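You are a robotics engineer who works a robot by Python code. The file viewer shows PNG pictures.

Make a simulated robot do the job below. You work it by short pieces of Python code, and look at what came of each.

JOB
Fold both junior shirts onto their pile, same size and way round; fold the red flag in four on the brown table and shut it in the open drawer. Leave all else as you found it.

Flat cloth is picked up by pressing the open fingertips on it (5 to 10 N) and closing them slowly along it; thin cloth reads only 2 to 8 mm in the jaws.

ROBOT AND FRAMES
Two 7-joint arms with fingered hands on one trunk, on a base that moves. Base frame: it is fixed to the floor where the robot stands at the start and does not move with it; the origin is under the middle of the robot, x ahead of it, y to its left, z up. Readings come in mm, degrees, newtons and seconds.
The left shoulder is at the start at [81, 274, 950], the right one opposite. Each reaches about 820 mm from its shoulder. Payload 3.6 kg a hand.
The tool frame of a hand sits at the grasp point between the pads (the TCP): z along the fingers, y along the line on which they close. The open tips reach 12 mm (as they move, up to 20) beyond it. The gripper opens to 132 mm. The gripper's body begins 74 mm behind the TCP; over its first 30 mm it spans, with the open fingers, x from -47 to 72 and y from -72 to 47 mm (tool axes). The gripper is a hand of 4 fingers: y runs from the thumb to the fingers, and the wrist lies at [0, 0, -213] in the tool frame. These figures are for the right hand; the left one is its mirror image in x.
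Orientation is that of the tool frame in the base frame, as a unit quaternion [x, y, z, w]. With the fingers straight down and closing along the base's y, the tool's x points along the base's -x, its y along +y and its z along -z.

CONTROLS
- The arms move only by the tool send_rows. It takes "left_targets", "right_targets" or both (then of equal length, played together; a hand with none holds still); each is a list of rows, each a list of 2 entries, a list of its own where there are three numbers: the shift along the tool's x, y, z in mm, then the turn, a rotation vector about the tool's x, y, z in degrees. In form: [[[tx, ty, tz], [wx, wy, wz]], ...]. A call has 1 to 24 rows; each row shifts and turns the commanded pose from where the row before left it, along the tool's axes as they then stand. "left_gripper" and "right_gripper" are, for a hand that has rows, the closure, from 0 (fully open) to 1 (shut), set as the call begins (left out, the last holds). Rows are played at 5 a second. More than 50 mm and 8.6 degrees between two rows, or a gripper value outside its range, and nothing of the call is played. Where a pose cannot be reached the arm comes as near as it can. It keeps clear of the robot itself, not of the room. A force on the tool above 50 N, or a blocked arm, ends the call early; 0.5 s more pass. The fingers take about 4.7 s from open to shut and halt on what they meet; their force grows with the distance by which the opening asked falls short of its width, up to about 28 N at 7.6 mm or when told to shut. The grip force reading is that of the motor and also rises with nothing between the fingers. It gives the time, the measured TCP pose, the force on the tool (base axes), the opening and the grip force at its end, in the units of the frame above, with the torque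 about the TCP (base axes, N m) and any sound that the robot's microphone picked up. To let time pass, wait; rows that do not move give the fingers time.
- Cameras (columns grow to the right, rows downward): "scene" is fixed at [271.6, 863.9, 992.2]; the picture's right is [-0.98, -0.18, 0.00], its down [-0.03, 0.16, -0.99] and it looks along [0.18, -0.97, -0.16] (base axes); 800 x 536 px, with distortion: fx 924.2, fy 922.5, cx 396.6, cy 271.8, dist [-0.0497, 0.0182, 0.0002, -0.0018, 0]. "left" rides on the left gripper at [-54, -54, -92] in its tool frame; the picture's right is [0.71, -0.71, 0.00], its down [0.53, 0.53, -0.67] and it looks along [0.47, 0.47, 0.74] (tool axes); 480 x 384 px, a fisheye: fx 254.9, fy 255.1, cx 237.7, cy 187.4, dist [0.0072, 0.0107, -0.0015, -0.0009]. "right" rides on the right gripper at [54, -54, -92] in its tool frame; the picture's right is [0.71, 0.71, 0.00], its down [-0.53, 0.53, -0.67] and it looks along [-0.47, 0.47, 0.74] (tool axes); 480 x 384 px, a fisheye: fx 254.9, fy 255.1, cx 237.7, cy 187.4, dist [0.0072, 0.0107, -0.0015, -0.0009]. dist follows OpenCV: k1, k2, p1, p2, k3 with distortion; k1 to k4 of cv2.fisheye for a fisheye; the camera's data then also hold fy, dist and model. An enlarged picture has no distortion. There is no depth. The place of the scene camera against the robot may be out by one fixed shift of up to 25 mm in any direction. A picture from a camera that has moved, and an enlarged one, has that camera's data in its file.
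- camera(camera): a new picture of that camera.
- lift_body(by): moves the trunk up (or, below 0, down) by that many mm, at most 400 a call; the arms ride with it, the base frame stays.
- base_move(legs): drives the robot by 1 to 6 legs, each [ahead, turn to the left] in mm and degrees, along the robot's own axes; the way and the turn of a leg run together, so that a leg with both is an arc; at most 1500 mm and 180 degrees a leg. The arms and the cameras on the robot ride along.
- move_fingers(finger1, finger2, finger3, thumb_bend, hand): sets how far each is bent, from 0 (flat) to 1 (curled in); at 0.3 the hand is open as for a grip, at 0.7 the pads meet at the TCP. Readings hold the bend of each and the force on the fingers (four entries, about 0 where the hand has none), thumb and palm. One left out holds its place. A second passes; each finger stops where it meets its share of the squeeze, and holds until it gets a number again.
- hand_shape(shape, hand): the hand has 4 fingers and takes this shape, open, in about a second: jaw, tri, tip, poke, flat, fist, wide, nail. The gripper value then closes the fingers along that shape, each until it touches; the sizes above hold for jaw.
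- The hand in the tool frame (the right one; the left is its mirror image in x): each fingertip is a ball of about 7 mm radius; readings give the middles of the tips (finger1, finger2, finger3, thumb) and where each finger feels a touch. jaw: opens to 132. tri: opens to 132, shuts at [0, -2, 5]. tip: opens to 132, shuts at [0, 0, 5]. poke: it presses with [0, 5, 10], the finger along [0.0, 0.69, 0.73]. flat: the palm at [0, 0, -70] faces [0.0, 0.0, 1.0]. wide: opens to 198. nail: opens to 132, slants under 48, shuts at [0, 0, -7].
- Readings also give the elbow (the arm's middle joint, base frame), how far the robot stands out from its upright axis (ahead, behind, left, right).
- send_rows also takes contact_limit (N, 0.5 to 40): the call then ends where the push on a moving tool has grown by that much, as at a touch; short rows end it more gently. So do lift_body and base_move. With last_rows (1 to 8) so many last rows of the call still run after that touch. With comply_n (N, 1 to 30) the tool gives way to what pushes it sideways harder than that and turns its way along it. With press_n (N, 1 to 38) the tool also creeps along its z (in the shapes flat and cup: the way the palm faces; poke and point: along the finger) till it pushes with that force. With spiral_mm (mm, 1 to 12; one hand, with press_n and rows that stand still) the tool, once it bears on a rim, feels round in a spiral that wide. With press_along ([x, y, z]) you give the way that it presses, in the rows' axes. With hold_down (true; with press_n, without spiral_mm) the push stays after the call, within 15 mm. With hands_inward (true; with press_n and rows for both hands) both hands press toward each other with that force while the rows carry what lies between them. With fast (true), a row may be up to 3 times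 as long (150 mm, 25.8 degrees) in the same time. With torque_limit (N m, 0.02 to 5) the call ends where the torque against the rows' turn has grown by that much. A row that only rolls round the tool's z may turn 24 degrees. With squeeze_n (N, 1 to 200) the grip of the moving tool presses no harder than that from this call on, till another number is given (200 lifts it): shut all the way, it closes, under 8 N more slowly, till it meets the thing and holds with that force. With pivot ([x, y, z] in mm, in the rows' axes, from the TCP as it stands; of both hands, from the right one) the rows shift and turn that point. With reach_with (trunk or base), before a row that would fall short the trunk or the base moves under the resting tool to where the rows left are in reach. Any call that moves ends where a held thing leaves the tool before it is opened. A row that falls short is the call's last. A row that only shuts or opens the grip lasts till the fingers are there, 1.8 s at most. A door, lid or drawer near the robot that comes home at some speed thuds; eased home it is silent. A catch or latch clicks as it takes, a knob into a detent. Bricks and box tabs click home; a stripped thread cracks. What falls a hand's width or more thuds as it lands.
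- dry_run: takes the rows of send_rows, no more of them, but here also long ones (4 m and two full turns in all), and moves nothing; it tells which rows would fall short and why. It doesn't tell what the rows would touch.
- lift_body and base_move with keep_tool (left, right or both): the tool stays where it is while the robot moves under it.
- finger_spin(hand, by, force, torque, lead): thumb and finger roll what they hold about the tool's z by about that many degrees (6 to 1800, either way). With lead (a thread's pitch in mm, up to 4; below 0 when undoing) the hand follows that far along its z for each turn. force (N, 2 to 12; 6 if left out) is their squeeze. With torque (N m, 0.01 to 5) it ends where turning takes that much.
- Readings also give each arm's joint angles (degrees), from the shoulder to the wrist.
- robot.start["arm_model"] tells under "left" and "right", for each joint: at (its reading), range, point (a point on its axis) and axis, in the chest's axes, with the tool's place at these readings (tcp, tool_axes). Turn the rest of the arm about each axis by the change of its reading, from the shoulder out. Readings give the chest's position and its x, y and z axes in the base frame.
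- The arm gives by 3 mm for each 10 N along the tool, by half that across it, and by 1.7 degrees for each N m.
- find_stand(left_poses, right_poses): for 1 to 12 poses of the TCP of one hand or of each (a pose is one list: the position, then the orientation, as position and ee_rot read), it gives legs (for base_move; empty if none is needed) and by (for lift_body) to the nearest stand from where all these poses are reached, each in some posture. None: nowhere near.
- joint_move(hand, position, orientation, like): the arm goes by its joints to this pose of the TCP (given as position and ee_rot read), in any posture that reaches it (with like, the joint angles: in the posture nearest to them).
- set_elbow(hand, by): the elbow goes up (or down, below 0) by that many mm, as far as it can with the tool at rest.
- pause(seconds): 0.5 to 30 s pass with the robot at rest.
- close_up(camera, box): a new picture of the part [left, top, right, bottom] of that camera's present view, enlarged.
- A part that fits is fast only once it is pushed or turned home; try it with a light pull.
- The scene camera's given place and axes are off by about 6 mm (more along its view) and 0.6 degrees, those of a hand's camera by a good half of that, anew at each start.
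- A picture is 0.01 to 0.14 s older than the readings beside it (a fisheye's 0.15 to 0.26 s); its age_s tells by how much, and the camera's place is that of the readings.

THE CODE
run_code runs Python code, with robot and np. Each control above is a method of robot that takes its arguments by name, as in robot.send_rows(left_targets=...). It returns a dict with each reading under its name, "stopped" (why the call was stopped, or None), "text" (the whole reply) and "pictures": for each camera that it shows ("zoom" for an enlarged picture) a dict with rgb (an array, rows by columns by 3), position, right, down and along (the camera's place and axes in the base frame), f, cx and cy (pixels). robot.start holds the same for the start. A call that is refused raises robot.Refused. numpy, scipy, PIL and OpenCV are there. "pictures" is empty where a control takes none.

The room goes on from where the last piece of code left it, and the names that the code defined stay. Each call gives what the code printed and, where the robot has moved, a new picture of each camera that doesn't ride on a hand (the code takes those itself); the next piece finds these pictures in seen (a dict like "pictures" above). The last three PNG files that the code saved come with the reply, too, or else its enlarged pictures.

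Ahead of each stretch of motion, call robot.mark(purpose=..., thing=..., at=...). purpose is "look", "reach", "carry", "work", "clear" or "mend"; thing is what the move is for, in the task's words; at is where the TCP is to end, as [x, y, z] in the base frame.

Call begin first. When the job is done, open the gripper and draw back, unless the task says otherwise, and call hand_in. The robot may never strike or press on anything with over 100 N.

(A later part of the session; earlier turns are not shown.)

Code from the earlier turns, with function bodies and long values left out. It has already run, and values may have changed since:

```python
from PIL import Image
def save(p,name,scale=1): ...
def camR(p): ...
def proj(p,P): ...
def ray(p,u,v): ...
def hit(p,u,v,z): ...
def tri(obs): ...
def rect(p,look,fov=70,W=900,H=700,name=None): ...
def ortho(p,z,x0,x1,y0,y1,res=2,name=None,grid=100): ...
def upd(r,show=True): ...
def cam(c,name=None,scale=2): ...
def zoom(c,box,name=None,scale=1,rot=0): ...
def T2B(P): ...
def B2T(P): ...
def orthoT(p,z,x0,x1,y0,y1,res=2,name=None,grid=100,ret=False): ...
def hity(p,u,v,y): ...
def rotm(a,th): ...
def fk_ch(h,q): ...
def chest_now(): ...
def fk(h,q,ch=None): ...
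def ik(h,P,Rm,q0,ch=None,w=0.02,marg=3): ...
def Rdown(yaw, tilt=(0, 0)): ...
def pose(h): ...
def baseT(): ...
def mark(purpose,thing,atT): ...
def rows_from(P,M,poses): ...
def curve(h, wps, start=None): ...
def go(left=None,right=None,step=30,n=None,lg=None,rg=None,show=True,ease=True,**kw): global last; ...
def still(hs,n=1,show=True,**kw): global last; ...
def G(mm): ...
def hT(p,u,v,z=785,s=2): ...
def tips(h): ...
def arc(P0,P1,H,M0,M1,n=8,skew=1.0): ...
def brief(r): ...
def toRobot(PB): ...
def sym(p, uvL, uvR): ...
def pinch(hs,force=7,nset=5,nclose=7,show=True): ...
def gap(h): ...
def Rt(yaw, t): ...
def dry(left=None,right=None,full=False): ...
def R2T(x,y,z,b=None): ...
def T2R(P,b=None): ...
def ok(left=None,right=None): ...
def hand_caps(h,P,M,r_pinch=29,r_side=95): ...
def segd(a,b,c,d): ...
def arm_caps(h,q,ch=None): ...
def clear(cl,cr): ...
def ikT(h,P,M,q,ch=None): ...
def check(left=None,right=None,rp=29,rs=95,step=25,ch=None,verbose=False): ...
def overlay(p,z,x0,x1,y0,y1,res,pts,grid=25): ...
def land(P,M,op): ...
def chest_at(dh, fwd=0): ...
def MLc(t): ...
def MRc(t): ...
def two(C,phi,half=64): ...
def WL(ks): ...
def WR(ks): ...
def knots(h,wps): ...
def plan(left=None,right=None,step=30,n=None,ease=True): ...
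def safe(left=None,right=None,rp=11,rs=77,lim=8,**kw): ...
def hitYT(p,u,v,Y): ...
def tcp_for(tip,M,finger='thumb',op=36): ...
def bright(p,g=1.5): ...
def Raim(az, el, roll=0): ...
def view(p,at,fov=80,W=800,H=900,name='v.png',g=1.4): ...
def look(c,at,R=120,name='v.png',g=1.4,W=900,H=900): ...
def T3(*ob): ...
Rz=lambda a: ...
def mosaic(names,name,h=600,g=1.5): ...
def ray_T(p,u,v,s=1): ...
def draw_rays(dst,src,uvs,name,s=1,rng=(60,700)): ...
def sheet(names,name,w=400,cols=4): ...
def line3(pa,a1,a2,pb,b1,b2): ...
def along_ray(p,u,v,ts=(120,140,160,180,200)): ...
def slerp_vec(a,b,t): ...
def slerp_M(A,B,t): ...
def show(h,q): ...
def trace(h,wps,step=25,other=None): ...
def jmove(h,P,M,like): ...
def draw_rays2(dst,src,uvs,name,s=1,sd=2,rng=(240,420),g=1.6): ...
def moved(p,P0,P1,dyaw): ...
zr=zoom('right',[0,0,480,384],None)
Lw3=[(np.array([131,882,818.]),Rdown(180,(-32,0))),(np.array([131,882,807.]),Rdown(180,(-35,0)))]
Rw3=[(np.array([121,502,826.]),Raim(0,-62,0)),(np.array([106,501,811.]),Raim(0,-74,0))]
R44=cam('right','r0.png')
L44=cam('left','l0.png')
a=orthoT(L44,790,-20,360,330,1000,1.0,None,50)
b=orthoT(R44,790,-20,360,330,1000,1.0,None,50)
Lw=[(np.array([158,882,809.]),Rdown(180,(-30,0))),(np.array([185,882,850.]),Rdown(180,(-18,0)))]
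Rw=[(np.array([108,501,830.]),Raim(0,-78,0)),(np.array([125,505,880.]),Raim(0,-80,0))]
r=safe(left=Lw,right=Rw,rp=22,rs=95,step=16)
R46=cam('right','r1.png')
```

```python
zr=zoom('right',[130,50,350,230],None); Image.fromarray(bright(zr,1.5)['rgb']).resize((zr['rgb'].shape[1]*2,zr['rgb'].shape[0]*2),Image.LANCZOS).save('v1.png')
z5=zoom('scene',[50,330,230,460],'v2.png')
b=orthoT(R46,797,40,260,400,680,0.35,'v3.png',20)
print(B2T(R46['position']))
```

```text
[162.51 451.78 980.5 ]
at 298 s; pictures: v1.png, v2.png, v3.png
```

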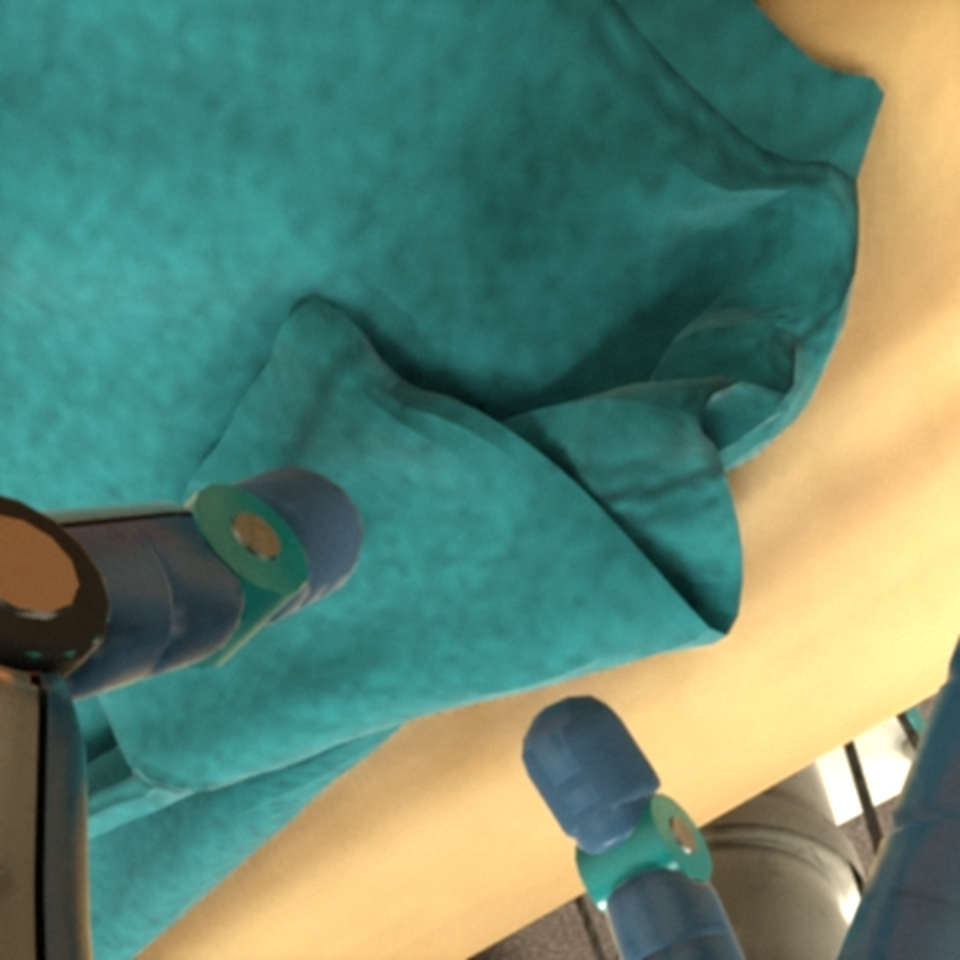

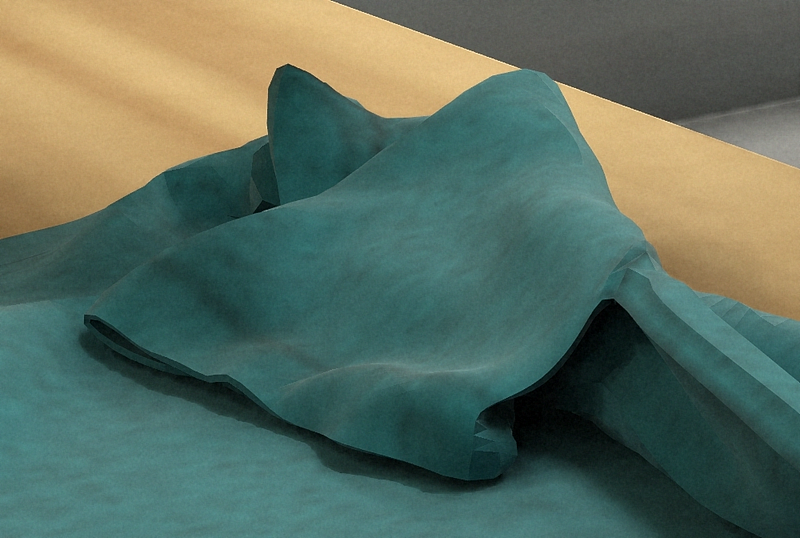

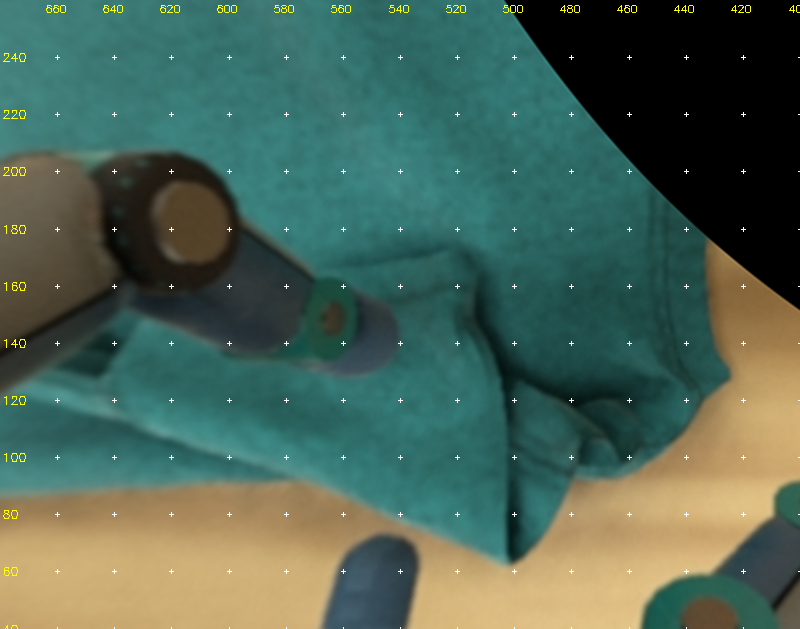

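```python
Mg=Rdown(188); Pg=np.array([154,532,802.5])
mark('reach','teal junior shirt, near cuff',Pg)
r=safe(right=[(Pg+[0,0,30],Mg),(Pg,Mg)],rp=29,rs=95,step=20,rg=G(44),show=True)
R47=cam('right','r0.png'); z5=zoom('scene',[20,300,260,470],'v2.png')
```

```text
n 4 hands (150.0, 'sideA', 'sideB', 1) arms (247.8, 'sideA', 'fore', 3) ik err 0.0 q end {'left': [76, 44, -73, 84, -81, 94, 55], 'right': [59, 42, -60, 106, -111, 94, 61]}
[3 rows] every row is in reach
t=299.5 stop=None baseT=[-273.4  701.2   -0.2] chestz=1110.2
 left: T=[184.9 881.9 850.1] z_ax=[-0.31 -0.   -0.95] y_ax=[-0.95  0.01  0.31] F=[ 0.1 -0.8 -0.2] open=20.6 ff=0.1 q=[76, 43, -73, 84, -81, 94, 55]
 right: T=[154.1 532.7 802.2] z_ax=[-0. -0. -1.] y_ax=[-0.99 -0.13  0.  ] F=[-0.6 -0.6  0.8] open=44.7 ff=0.1 q=[59, 42, -60, 106, -110, 94, 62]
  >> stops so far: 1, the hardest at 52 N
at 300 s; pictures: scene, r0.png, v2.png
```

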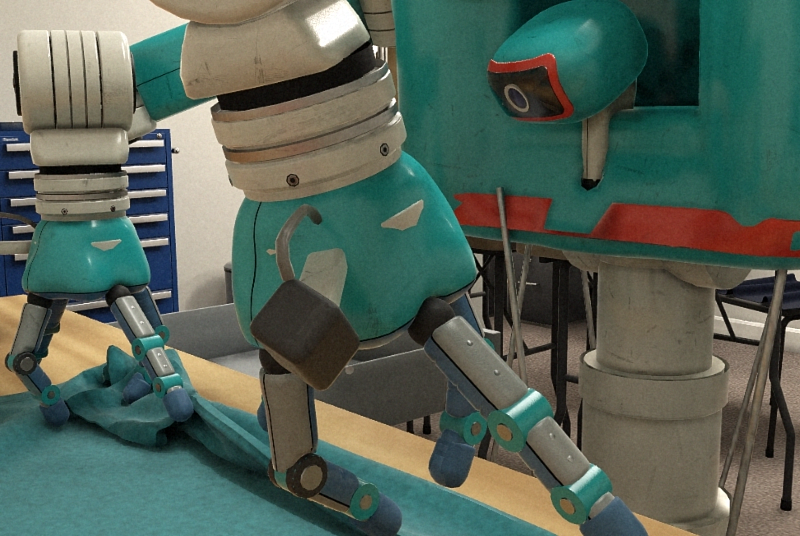

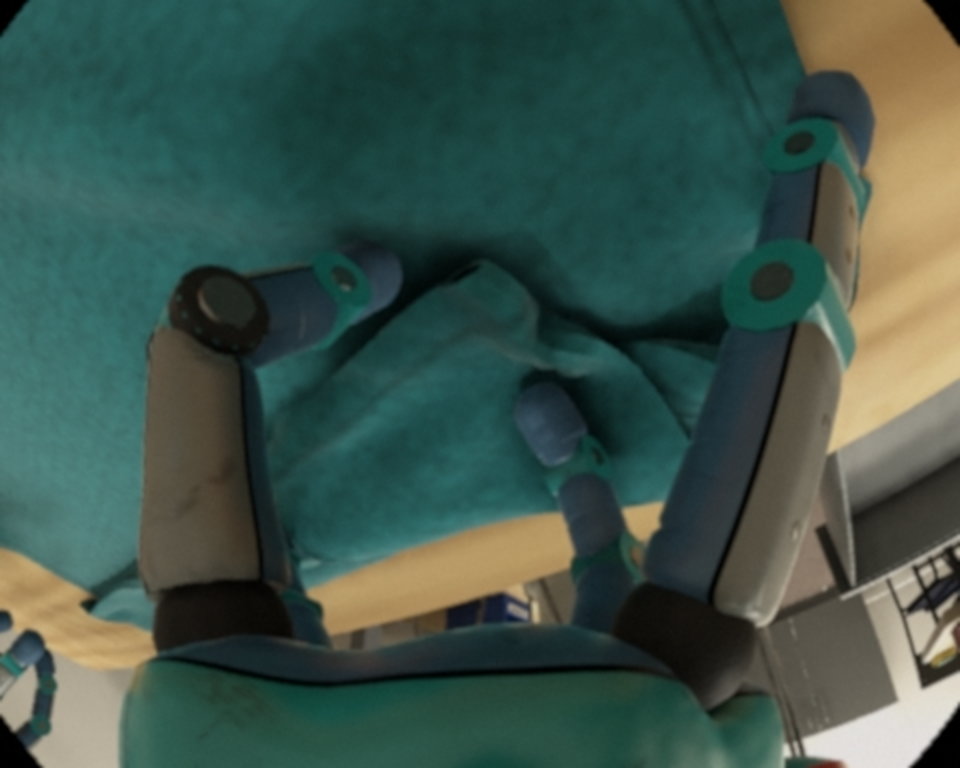

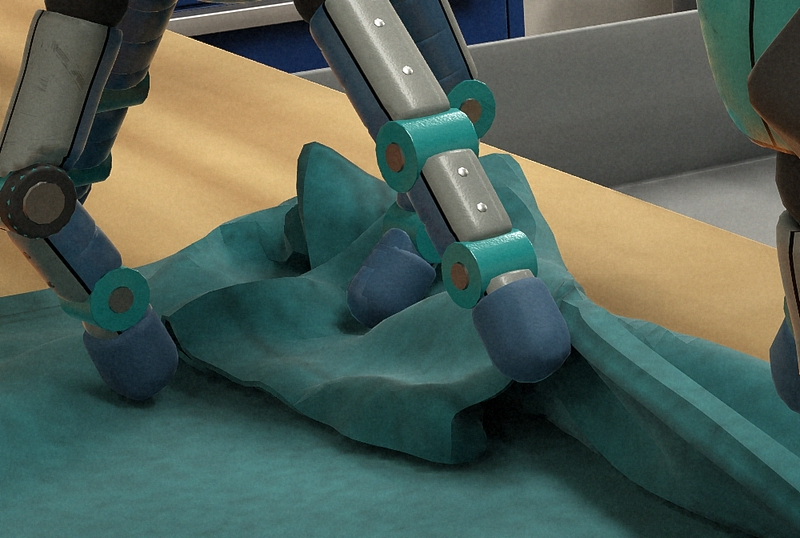

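```python
r=go(right=[(Pg+[0,0,4],Mg)],n=5,rg=1,show=False,ease=False)
r=still(['right'],1,show=False,right_gripper=1)
print(gap('right'))
mark('work','teal junior shirt, draw the near sleeve out',[208,546,812])
r=go(right=[(np.array([142,536,850.]),Rdown(186,(4,0)))],step=16)
print(gap('right'))
R48=cam('right','r0.png'); z5=zoom('scene',[0,260,300,470],'v2.png')
```

```text
10.9
t=302.9 stop=None baseT=[-273.4  701.2   -0.2] chestz=1110.2
 left: T=[185.  881.9 850. ] z_ax=[-0.31 -0.   -0.95] y_ax=[-0.95  0.01  0.31] F=[-0.1 -0.8 -0.3] open=20.6 ff=0.0 q=[76, 43, -73, 84, -81, 94, 55]
 right: T=[141.5 535.4 850. ] z_ax=[ 0.07  0.   -1.  ] y_ax=[-0.99 -0.11 -0.07] F=[-1.4 -0.  -0.2] open=0.0 ff=28.3 q=[61, 45, -57, 115, -109, 98, 70]
  >> stops so far: 1, the hardest at 52 N
6.9
at 303 s; pictures: scene, r0.png, v2.png
```

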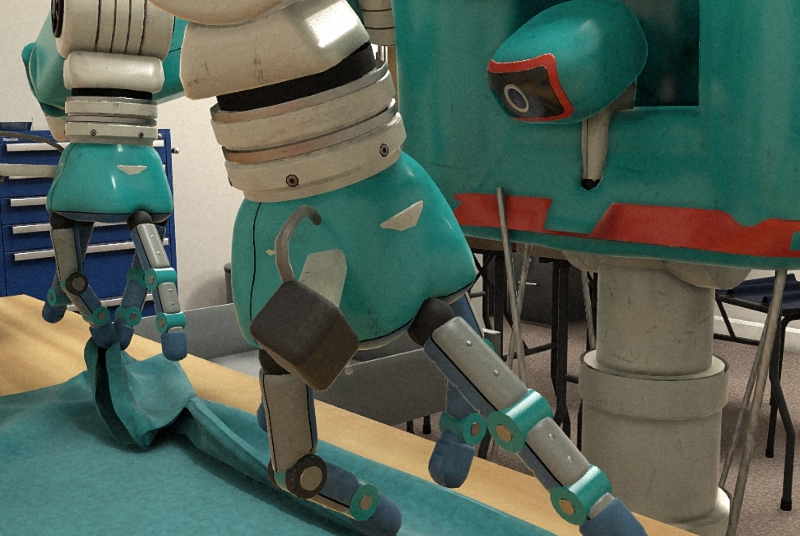

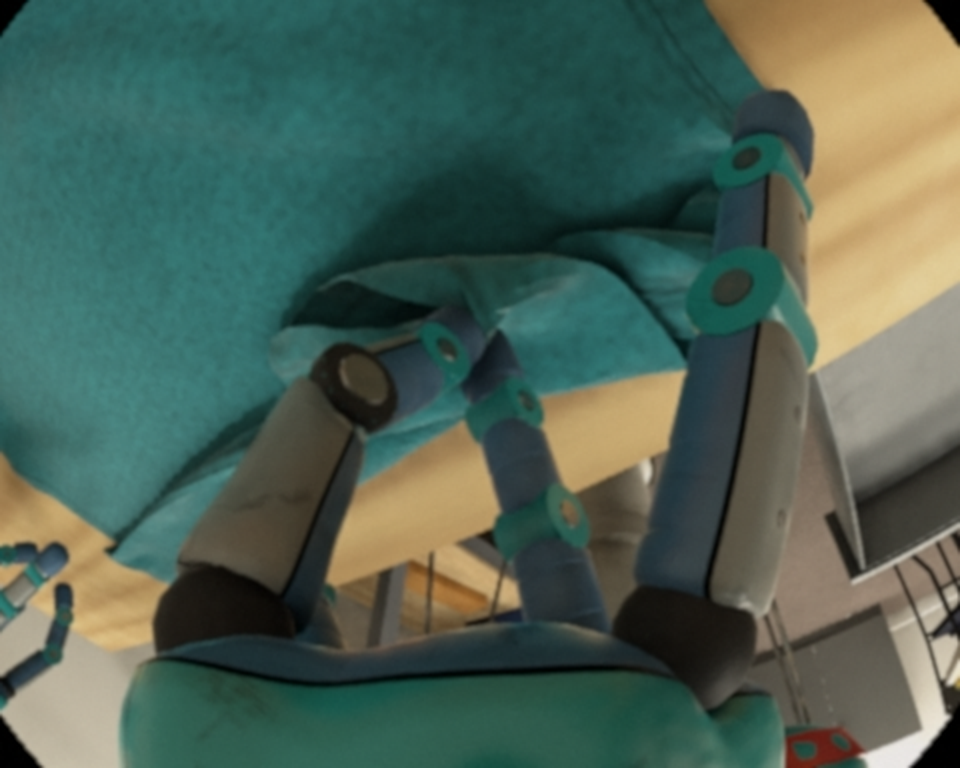

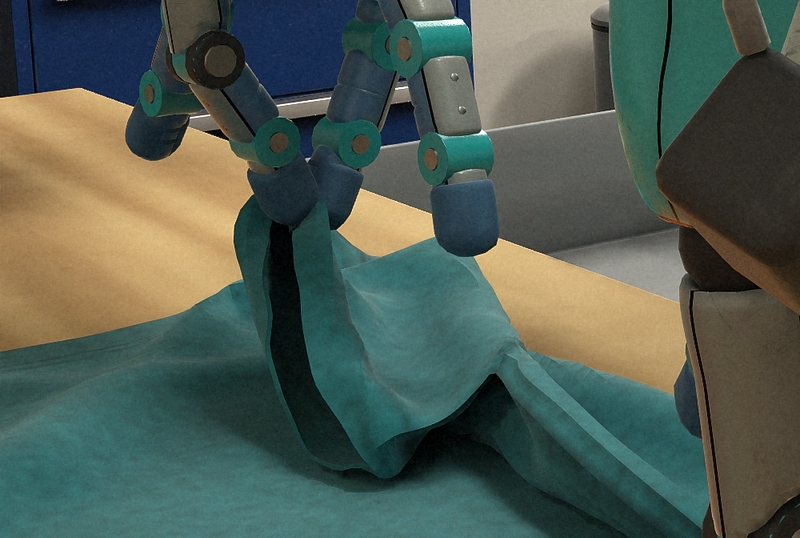

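```python
r=safe(right=[(np.array([115,541,900.]),Rdown(184,(6,0))),(np.array([98,545,944.]),Rdown(182,(8,0)))],rp=11,rs=80,step=16)
print(gap('right'))
R48=cam('right','r0.png'); z5=zoom('scene',[0,200,360,470],'v2.png')
```

```text
n 4 hands (176.3, 'sideA', 'sideB', 0) arms (265.5, 'fore', 'sideB', 3) ik err 0.0 q end {'left': [76, 43, -73, 84, -81, 94, 55], 'right': [69, 46, -50, 127, -99, 107, 87]}
[3 rows] every row is in reach
t=308.3 stop=None baseT=[-273.4  701.2   -0.2] chestz=1111.1
 left: T=[185.  881.9 849.9] z_ax=[-0.31 -0.   -0.95] y_ax=[-0.95  0.01  0.31] F=[-0.  -0.8 -0.4] open=20.6 ff=0.1 q=[76, 43, -73, 84, -81, 94, 55]
 right: T=[ 97.9 544.5 943.2] z_ax=[ 0.14 -0.   -0.99] y_ax=[-0.99 -0.04 -0.14] F=[-0.5 -0.  -0.6] open=0.0 ff=28.4 q=[76, 50, -58, 128, -96, 100, 88]
  >> stops so far: 1, the hardest at 52 N
6.8
at 309 s; pictures: scene, r0.png, v2.png
```

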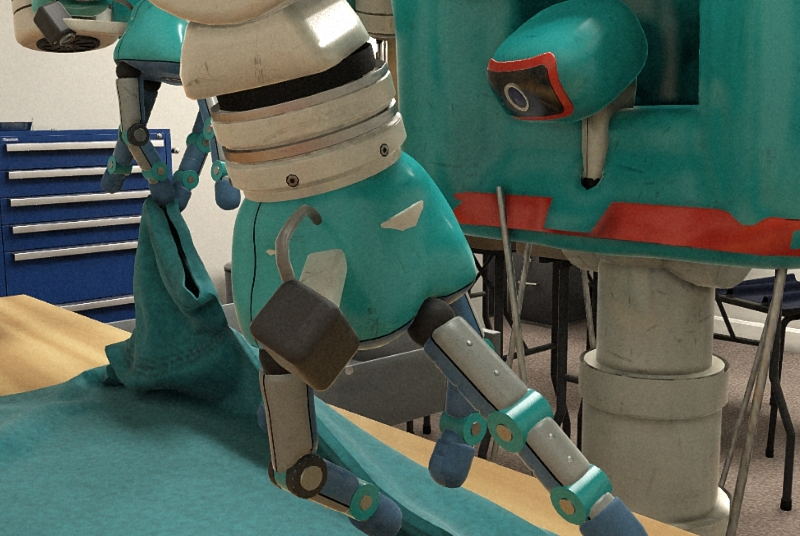

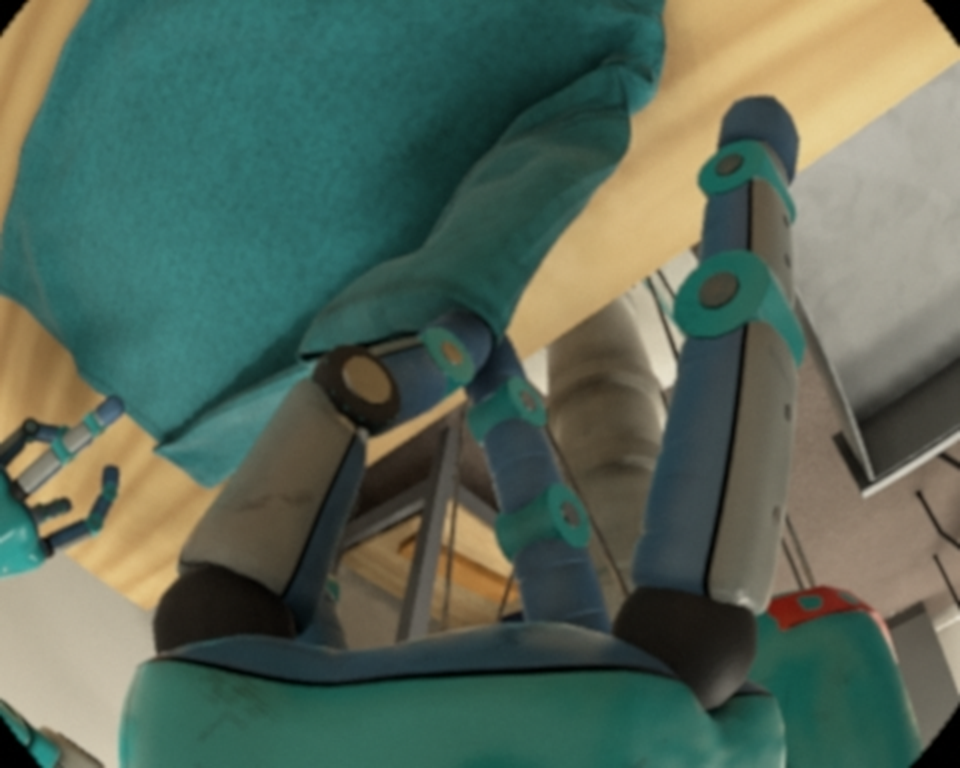

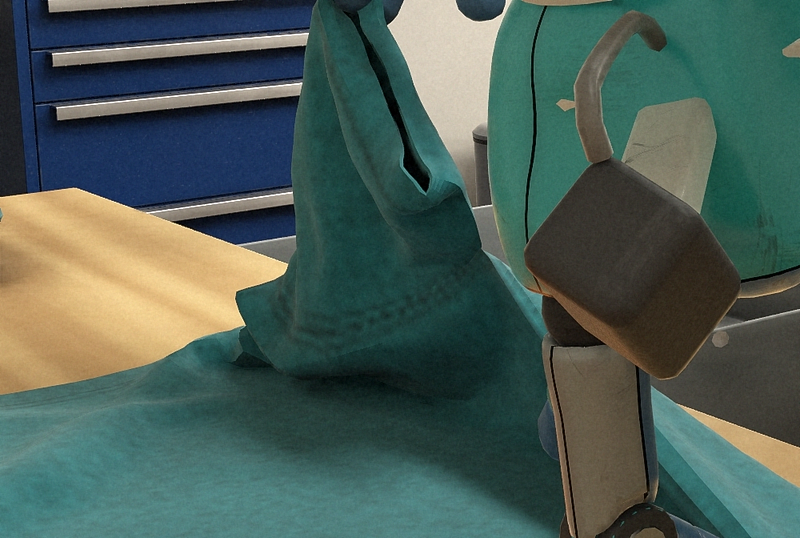

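```python
r=safe(right=[(np.array([62,548,968.]),Rdown(182,(10,0)))],rp=11,rs=80,step=14)
print(gap('right'))
R48=cam('right','r0.png'); z5=zoom('scene',[0,200,360,470],'v2.png')
b=orthoT(R48,790,0,300,380,780,0.5,'v3.png',20)
```

```text
n 2 hands (211.4, 'sideA', 'sideB', 0) arms (270.3, 'fore', 'sideB', 0) ik err 0.0 q end {'left': [76, 43, -73, 84, -81, 94, 55], 'right': [79, 51, -56, 135, -92, 102, 97]}
[1 rows] every row is in reach
t=313.6 stop=None baseT=[-273.4  701.2   -0.2] chestz=1110.0
 left: T=[184.9 881.8 850.1] z_ax=[-0.31 -0.   -0.95] y_ax=[-0.95  0.01  0.31] F=[-0.2 -1.  -0.2] open=20.6 ff=0.0 q=[76, 43, -73, 84, -81, 94, 55]
 right: T=[ 62.1 548.6 968.5] z_ax=[ 0.17  0.01 -0.99] y_ax=[-0.98 -0.03 -0.17] F=[-0.4 -0.1 -0.7] open=0.0 ff=27.8 q=[82, 52, -58, 135, -91, 98, 97]
  >> stops so far: 1, the hardest at 52 N
6.3
at 314 s; pictures: scene, r0.png, v2.png, v3.png
```

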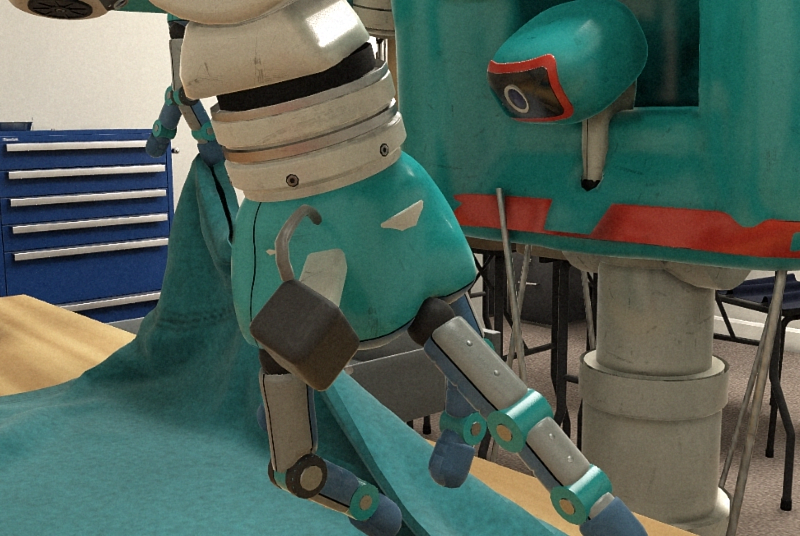

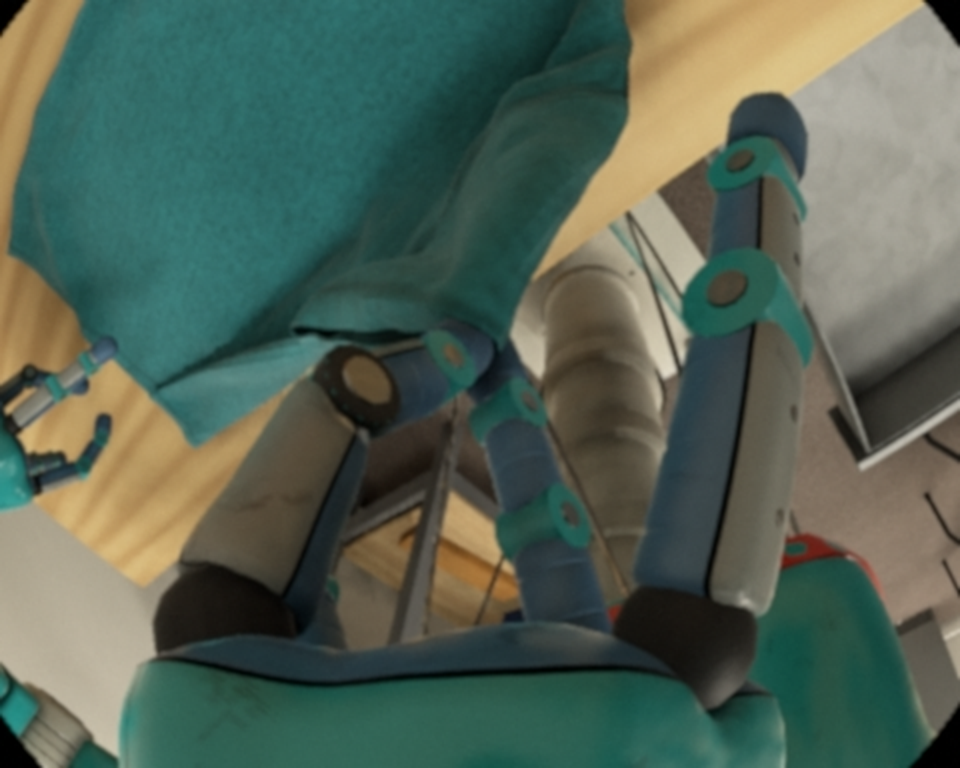

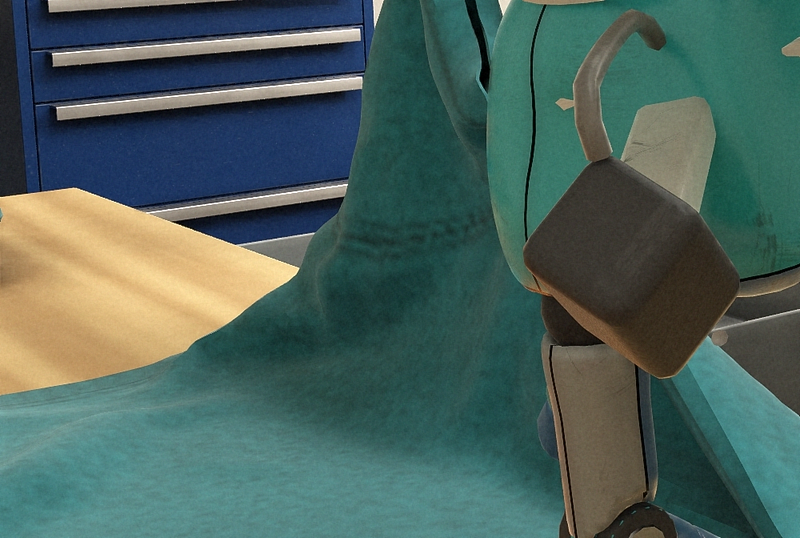

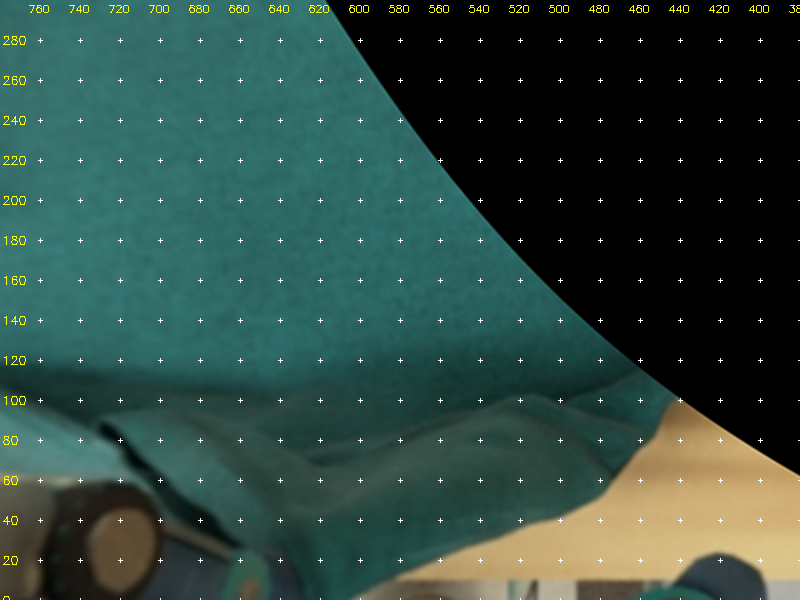

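```python
Rw=[(np.array([98,548,942.]),Rdown(182,(4,0))),(np.array([158,549,908.]),Rdown(182,(-8,0))),(np.array([208,550,858.]),Rdown(182,(-20,0))),(np.array([232,550,812.]),Rdown(182,(-30,0)))]
r=safe(right=Rw,rp=11,rs=80,step=18)
print(gap('right'))
R49=cam('right','r0.png')
b=orthoT(R49,792,0,360,380,940,0.7,'v3.png',20)
```

```text
n 8 hands (154.4, 'sideA', 'sideB', 5) arms (242.3, 'fore', 'palm', 4) ik err 0.1 q end {'left': [76, 43, -73, 84, -81, 94, 55], 'right': [78, 18, -70, 35, -84, 106, 30]}
[6 rows] every row is in reach
t=321.0 stop=None baseT=[-273.4  701.2   -0.2] chestz=1110.0
 left: T=[184.9 881.9 850. ] z_ax=[-0.31 -0.   -0.95] y_ax=[-0.95  0.01  0.31] F=[-0.1 -1.  -0.4] open=20.6 ff=0.1 q=[76, 43, -73, 84, -81, 94, 55]
 right: T=[232.4 550.  812.9] z_ax=[-0.5   0.   -0.87] y_ax=[-0.87 -0.03  0.5 ] F=[-0.8 -0.5 -0.4] open=0.0 ff=28.0 q=[78, 18, -71, 36, -83, 105, 31]
  >> stops so far: 1, the hardest at 52 N
6.3
at 321 s; pictures: scene, r0.png, v3.png
```

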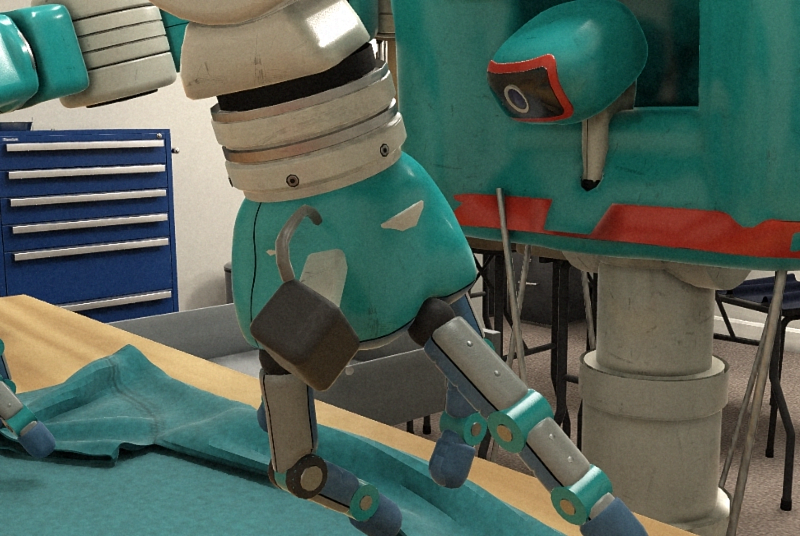

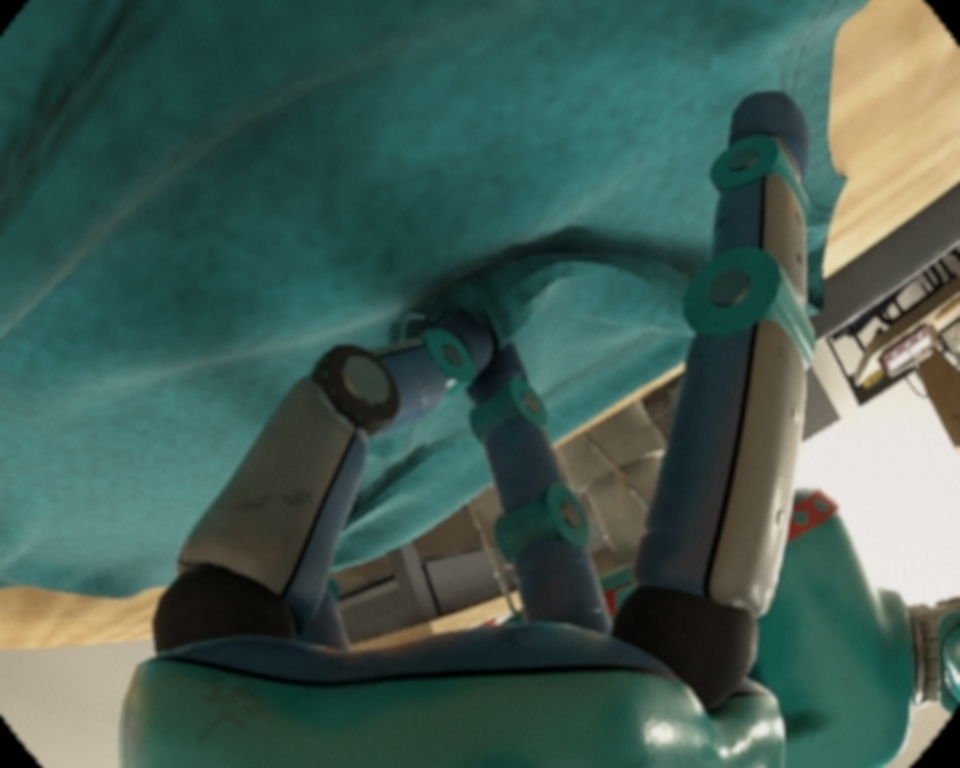

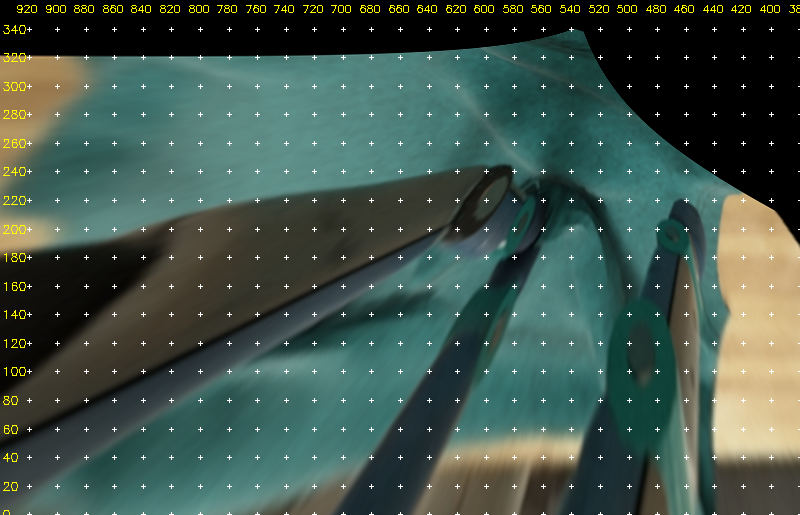

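```python
mark('clear','teal junior shirt, near sleeve',[300,555,900])
r=still(['right'],1,show=False,right_gripper=G(18)); print(r['stopped'])
r=go(right=[(np.array([250,551,814.]),Rdown(182,(-26,0))),(np.array([275,552,850.]),Rdown(182,(-14,0)))],step=14,show=False); print(r['stopped'],gap('right'))
mark('reach','teal junior shirt, far side',[390,560,900])
r=safe(left=[(np.array([300,890,930.]),Rdown(180,(14,0)))],right=[(np.array([350,555,930.]),Rdown(180,(22,0)))],rp=29,rs=95,step=26,lg=G(46),rg=G(46))
R50=cam('right','r0.png'); L50=cam('left','l0.png')
a=orthoT(L50,789,20,520,380,980,0.75,None,50); b=orthoT(R50,789,20,520,380,980,0.75,None,50)
Image.fromarray(np.hstack([a,b])).save('v1.png')
```

```text
None
None 32.4
n 6 hands (134.0, 'sideA', 'sideB', 5) arms (247.4, 'fore', 'wrist', 4) ik err 0.0 q end {'left': [84, 48, -71, 87, -100, 82, 56], 'right': [85, 38, -71, 76, -109, 78, 56]}
[6 rows] every row is in reach
t=325.9 stop=None baseT=[-273.4  701.2   -0.2] chestz=1110.0
 left: T=[300.5 889.9 929.5] z_ax=[ 0.24  0.   -0.97] y_ax=[-0.97  0.   -0.24] F=[-0.2  1.7 -0.1] open=45.2 ff=0.0 q=[84, 48, -71, 87, -100, 82, 56]
 right: T=[350.5 554.3 929.8] z_ax=[ 0.37 -0.   -0.93] y_ax=[-0.93  0.   -0.37] F=[-1.3 -0.1 -0.4] open=47.0 ff=0.1 q=[86, 38, -71, 76, -108, 78, 56]
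  >> stops so far: 1, the hardest at 52 N
at 326 s; pictures: scene, r0.png, l0.png, v1.png
```

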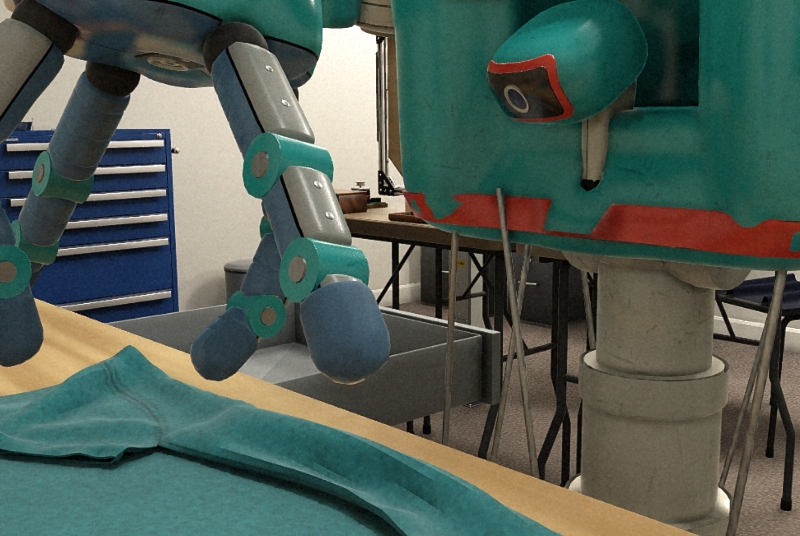

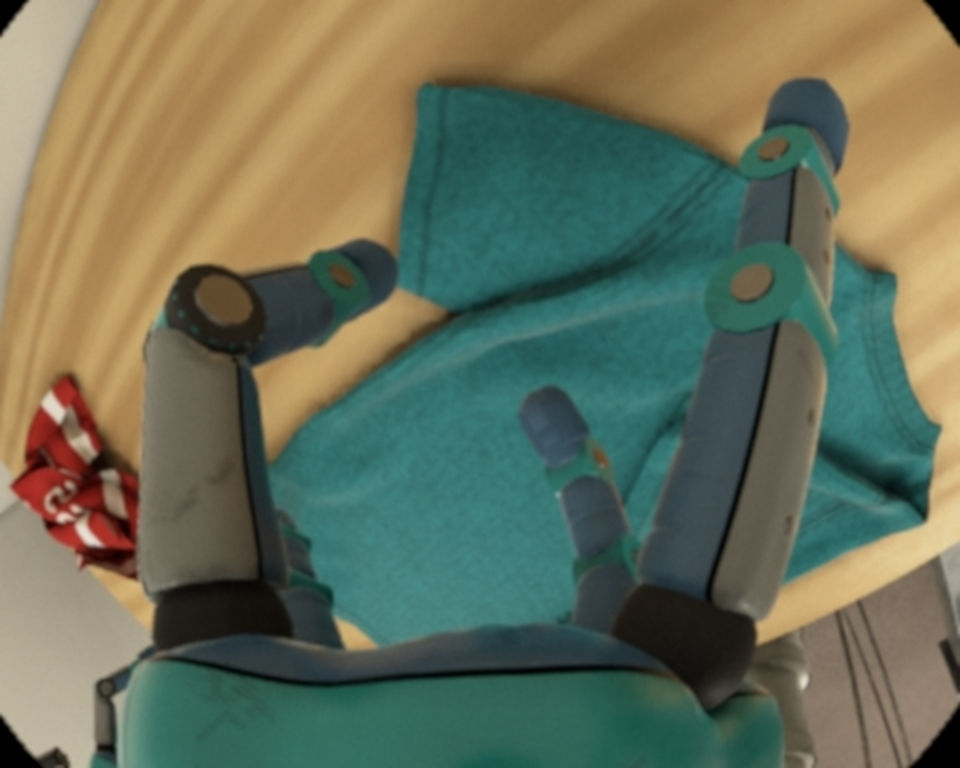

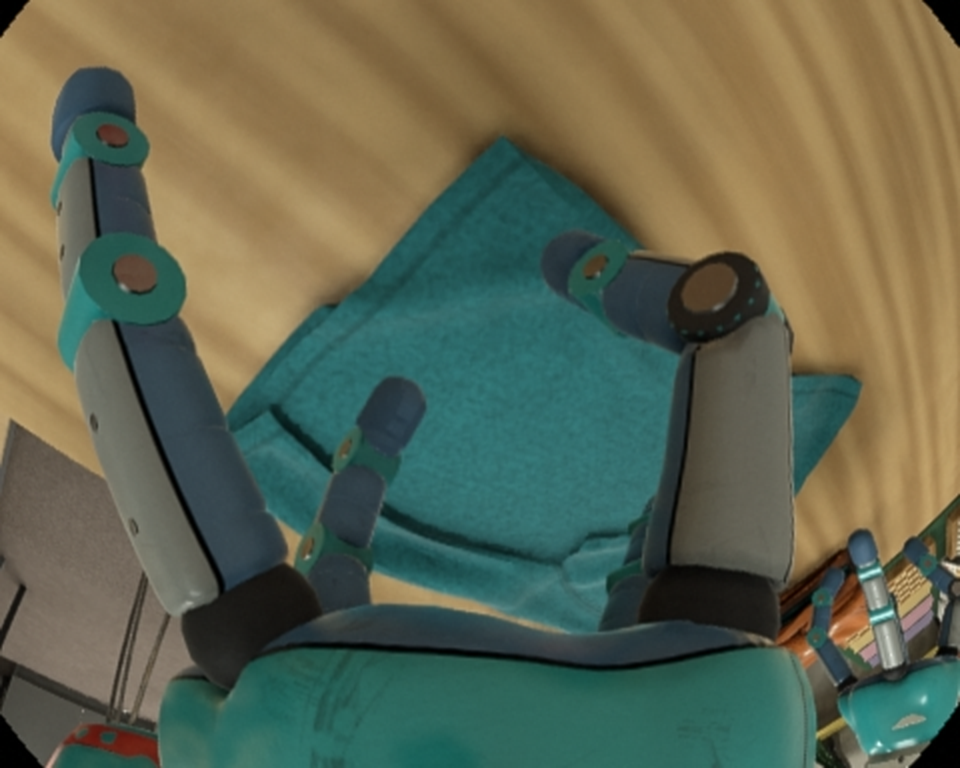

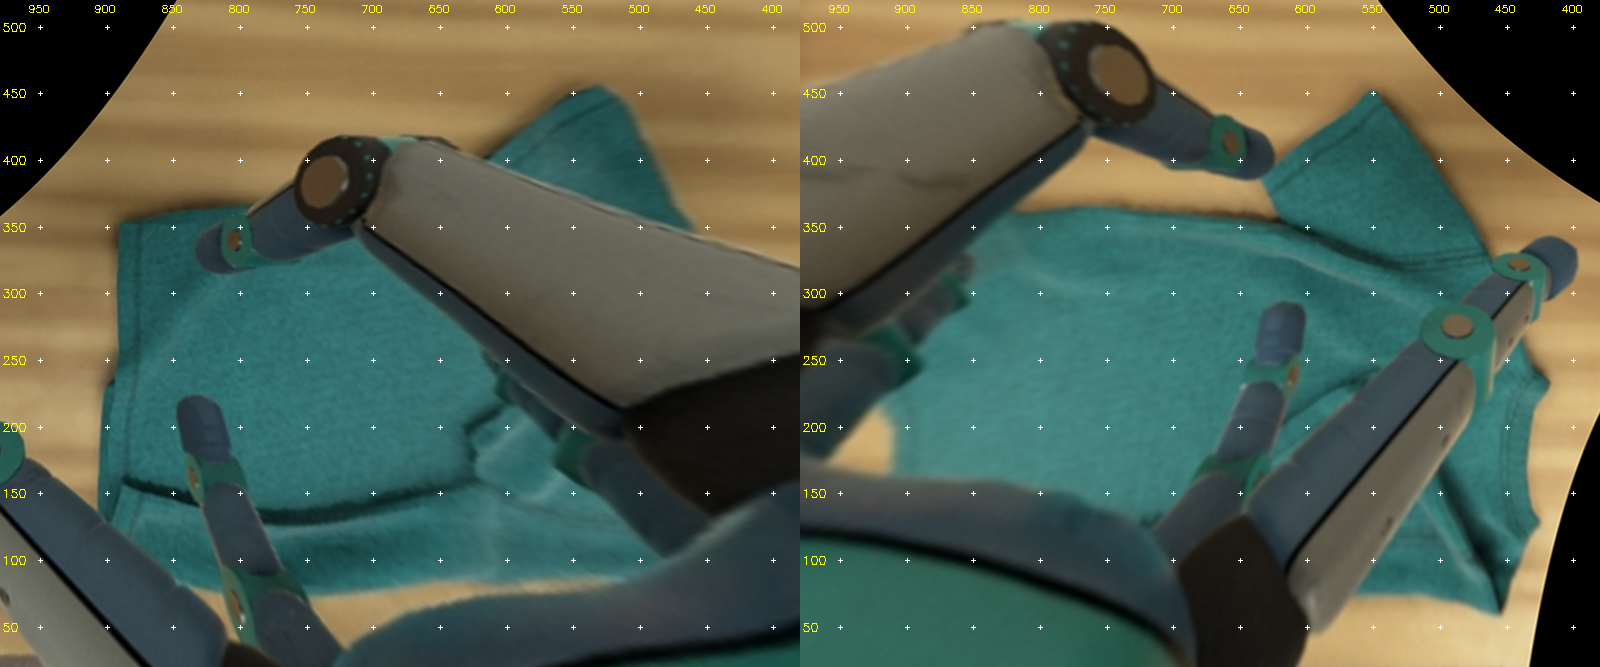

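```python
mark('reach','teal junior shirt, far side',[424,559,800])
r=upd(robot.base_move(legs=[[92,0]]))
PLg=np.array([338,866,801.]); MLg=Rdown(180,(-8,0)); PRg=np.array([424,559,801.]); MRg=Rt(205,6)
print(MRg[:,2])
Lw=[(PLg+[6,0,40],MLg)]; Rw=[(PRg+[4,0,40],MRg)]
check(left=Lw+[(PLg,MLg)],right=Rw+[(PRg,MRg)]); dry(left=Lw+[(PLg,MLg)],right=Rw+[(PRg,MRg)])
r=safe(left=Lw,right=Rw,rp=29,rs=95,step=26)
R51=cam('right','r0.png'); L51=cam('left','l0.png')
a=orthoT(L51,788,280,420,800,940,0.25,None,20); b=orthoT(R51,788,360,500,490,630,0.25,None,20)
Image.fromarray(np.hstack([a,b])).save('v1.png')
```

```text
t=327.6 stop=None baseT=[-174.9  701.3   -0.1] chestz=1109.8
 left: T=[394.1 890.7 929.6] z_ax=[ 0.24  0.   -0.97] y_ax=[-0.97 -0.   -0.24] F=[-0.2  1.6  0.2] open=45.2 ff=0.1 q=[84, 48, -71, 87, -100, 83, 56]
 right: T=[445.1 554.9 929.1] z_ax=[ 0.37  0.   -0.93] y_ax=[-0.93 -0.   -0.37] F=[-0.7 -0.6  0.1] open=47.0 ff=0.1 q=[86, 38, -71, 76, -108, 78, 57]
  >> stops so far: 1, the hardest at 52 N
[-0.09 -0.04 -0.99]
n 10 hands (113.4, 'sideA', 'sideB', 6) arms (218.6, 'wrist', 'fore', 7) ik err 0.1 q end {'left': [75, 36, -75, 72, -91, 85, 50], 'right': [83, 10, -73, 21, -94, 86, 0]}
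[7 rows] every row is in reach
n 7 hands (113.9, 'sideA', 'sideB', 6) arms (218.6, 'wrist', 'fore', 6) ik err 0.1 q end {'left': [78, 37, -73, 73, -89, 89, 50], 'right': [86, 14, -72, 25, -94, 90, 3]}
[6 rows] every row is in reach
t=330.1 stop=None baseT=[-175.2  701.3   -0.1] chestz=1109.8
 left: T=[343.7 865.8 841.2] z_ax=[-0.14 -0.   -0.99] y_ax=[-0.99  0.    0.14] F=[-0.2 -0.2  0. ] open=45.2 ff=0.1 q=[78, 38, -73, 74, -89, 89, 51]
 right: T=[428.  559.5 841.3] z_ax=[-0.1  -0.04 -0.99] y_ax=[-0.9  -0.42  0.1 ] F=[-0.7 -0.5 -0.1] open=47.0 ff=0.0 q=[86, 14, -73, 26, -93, 90, 3]
  >> stops so far: 1, the hardest at 52 N
at 330 s; pictures: scene, r0.png, l0.png, v1.png
```

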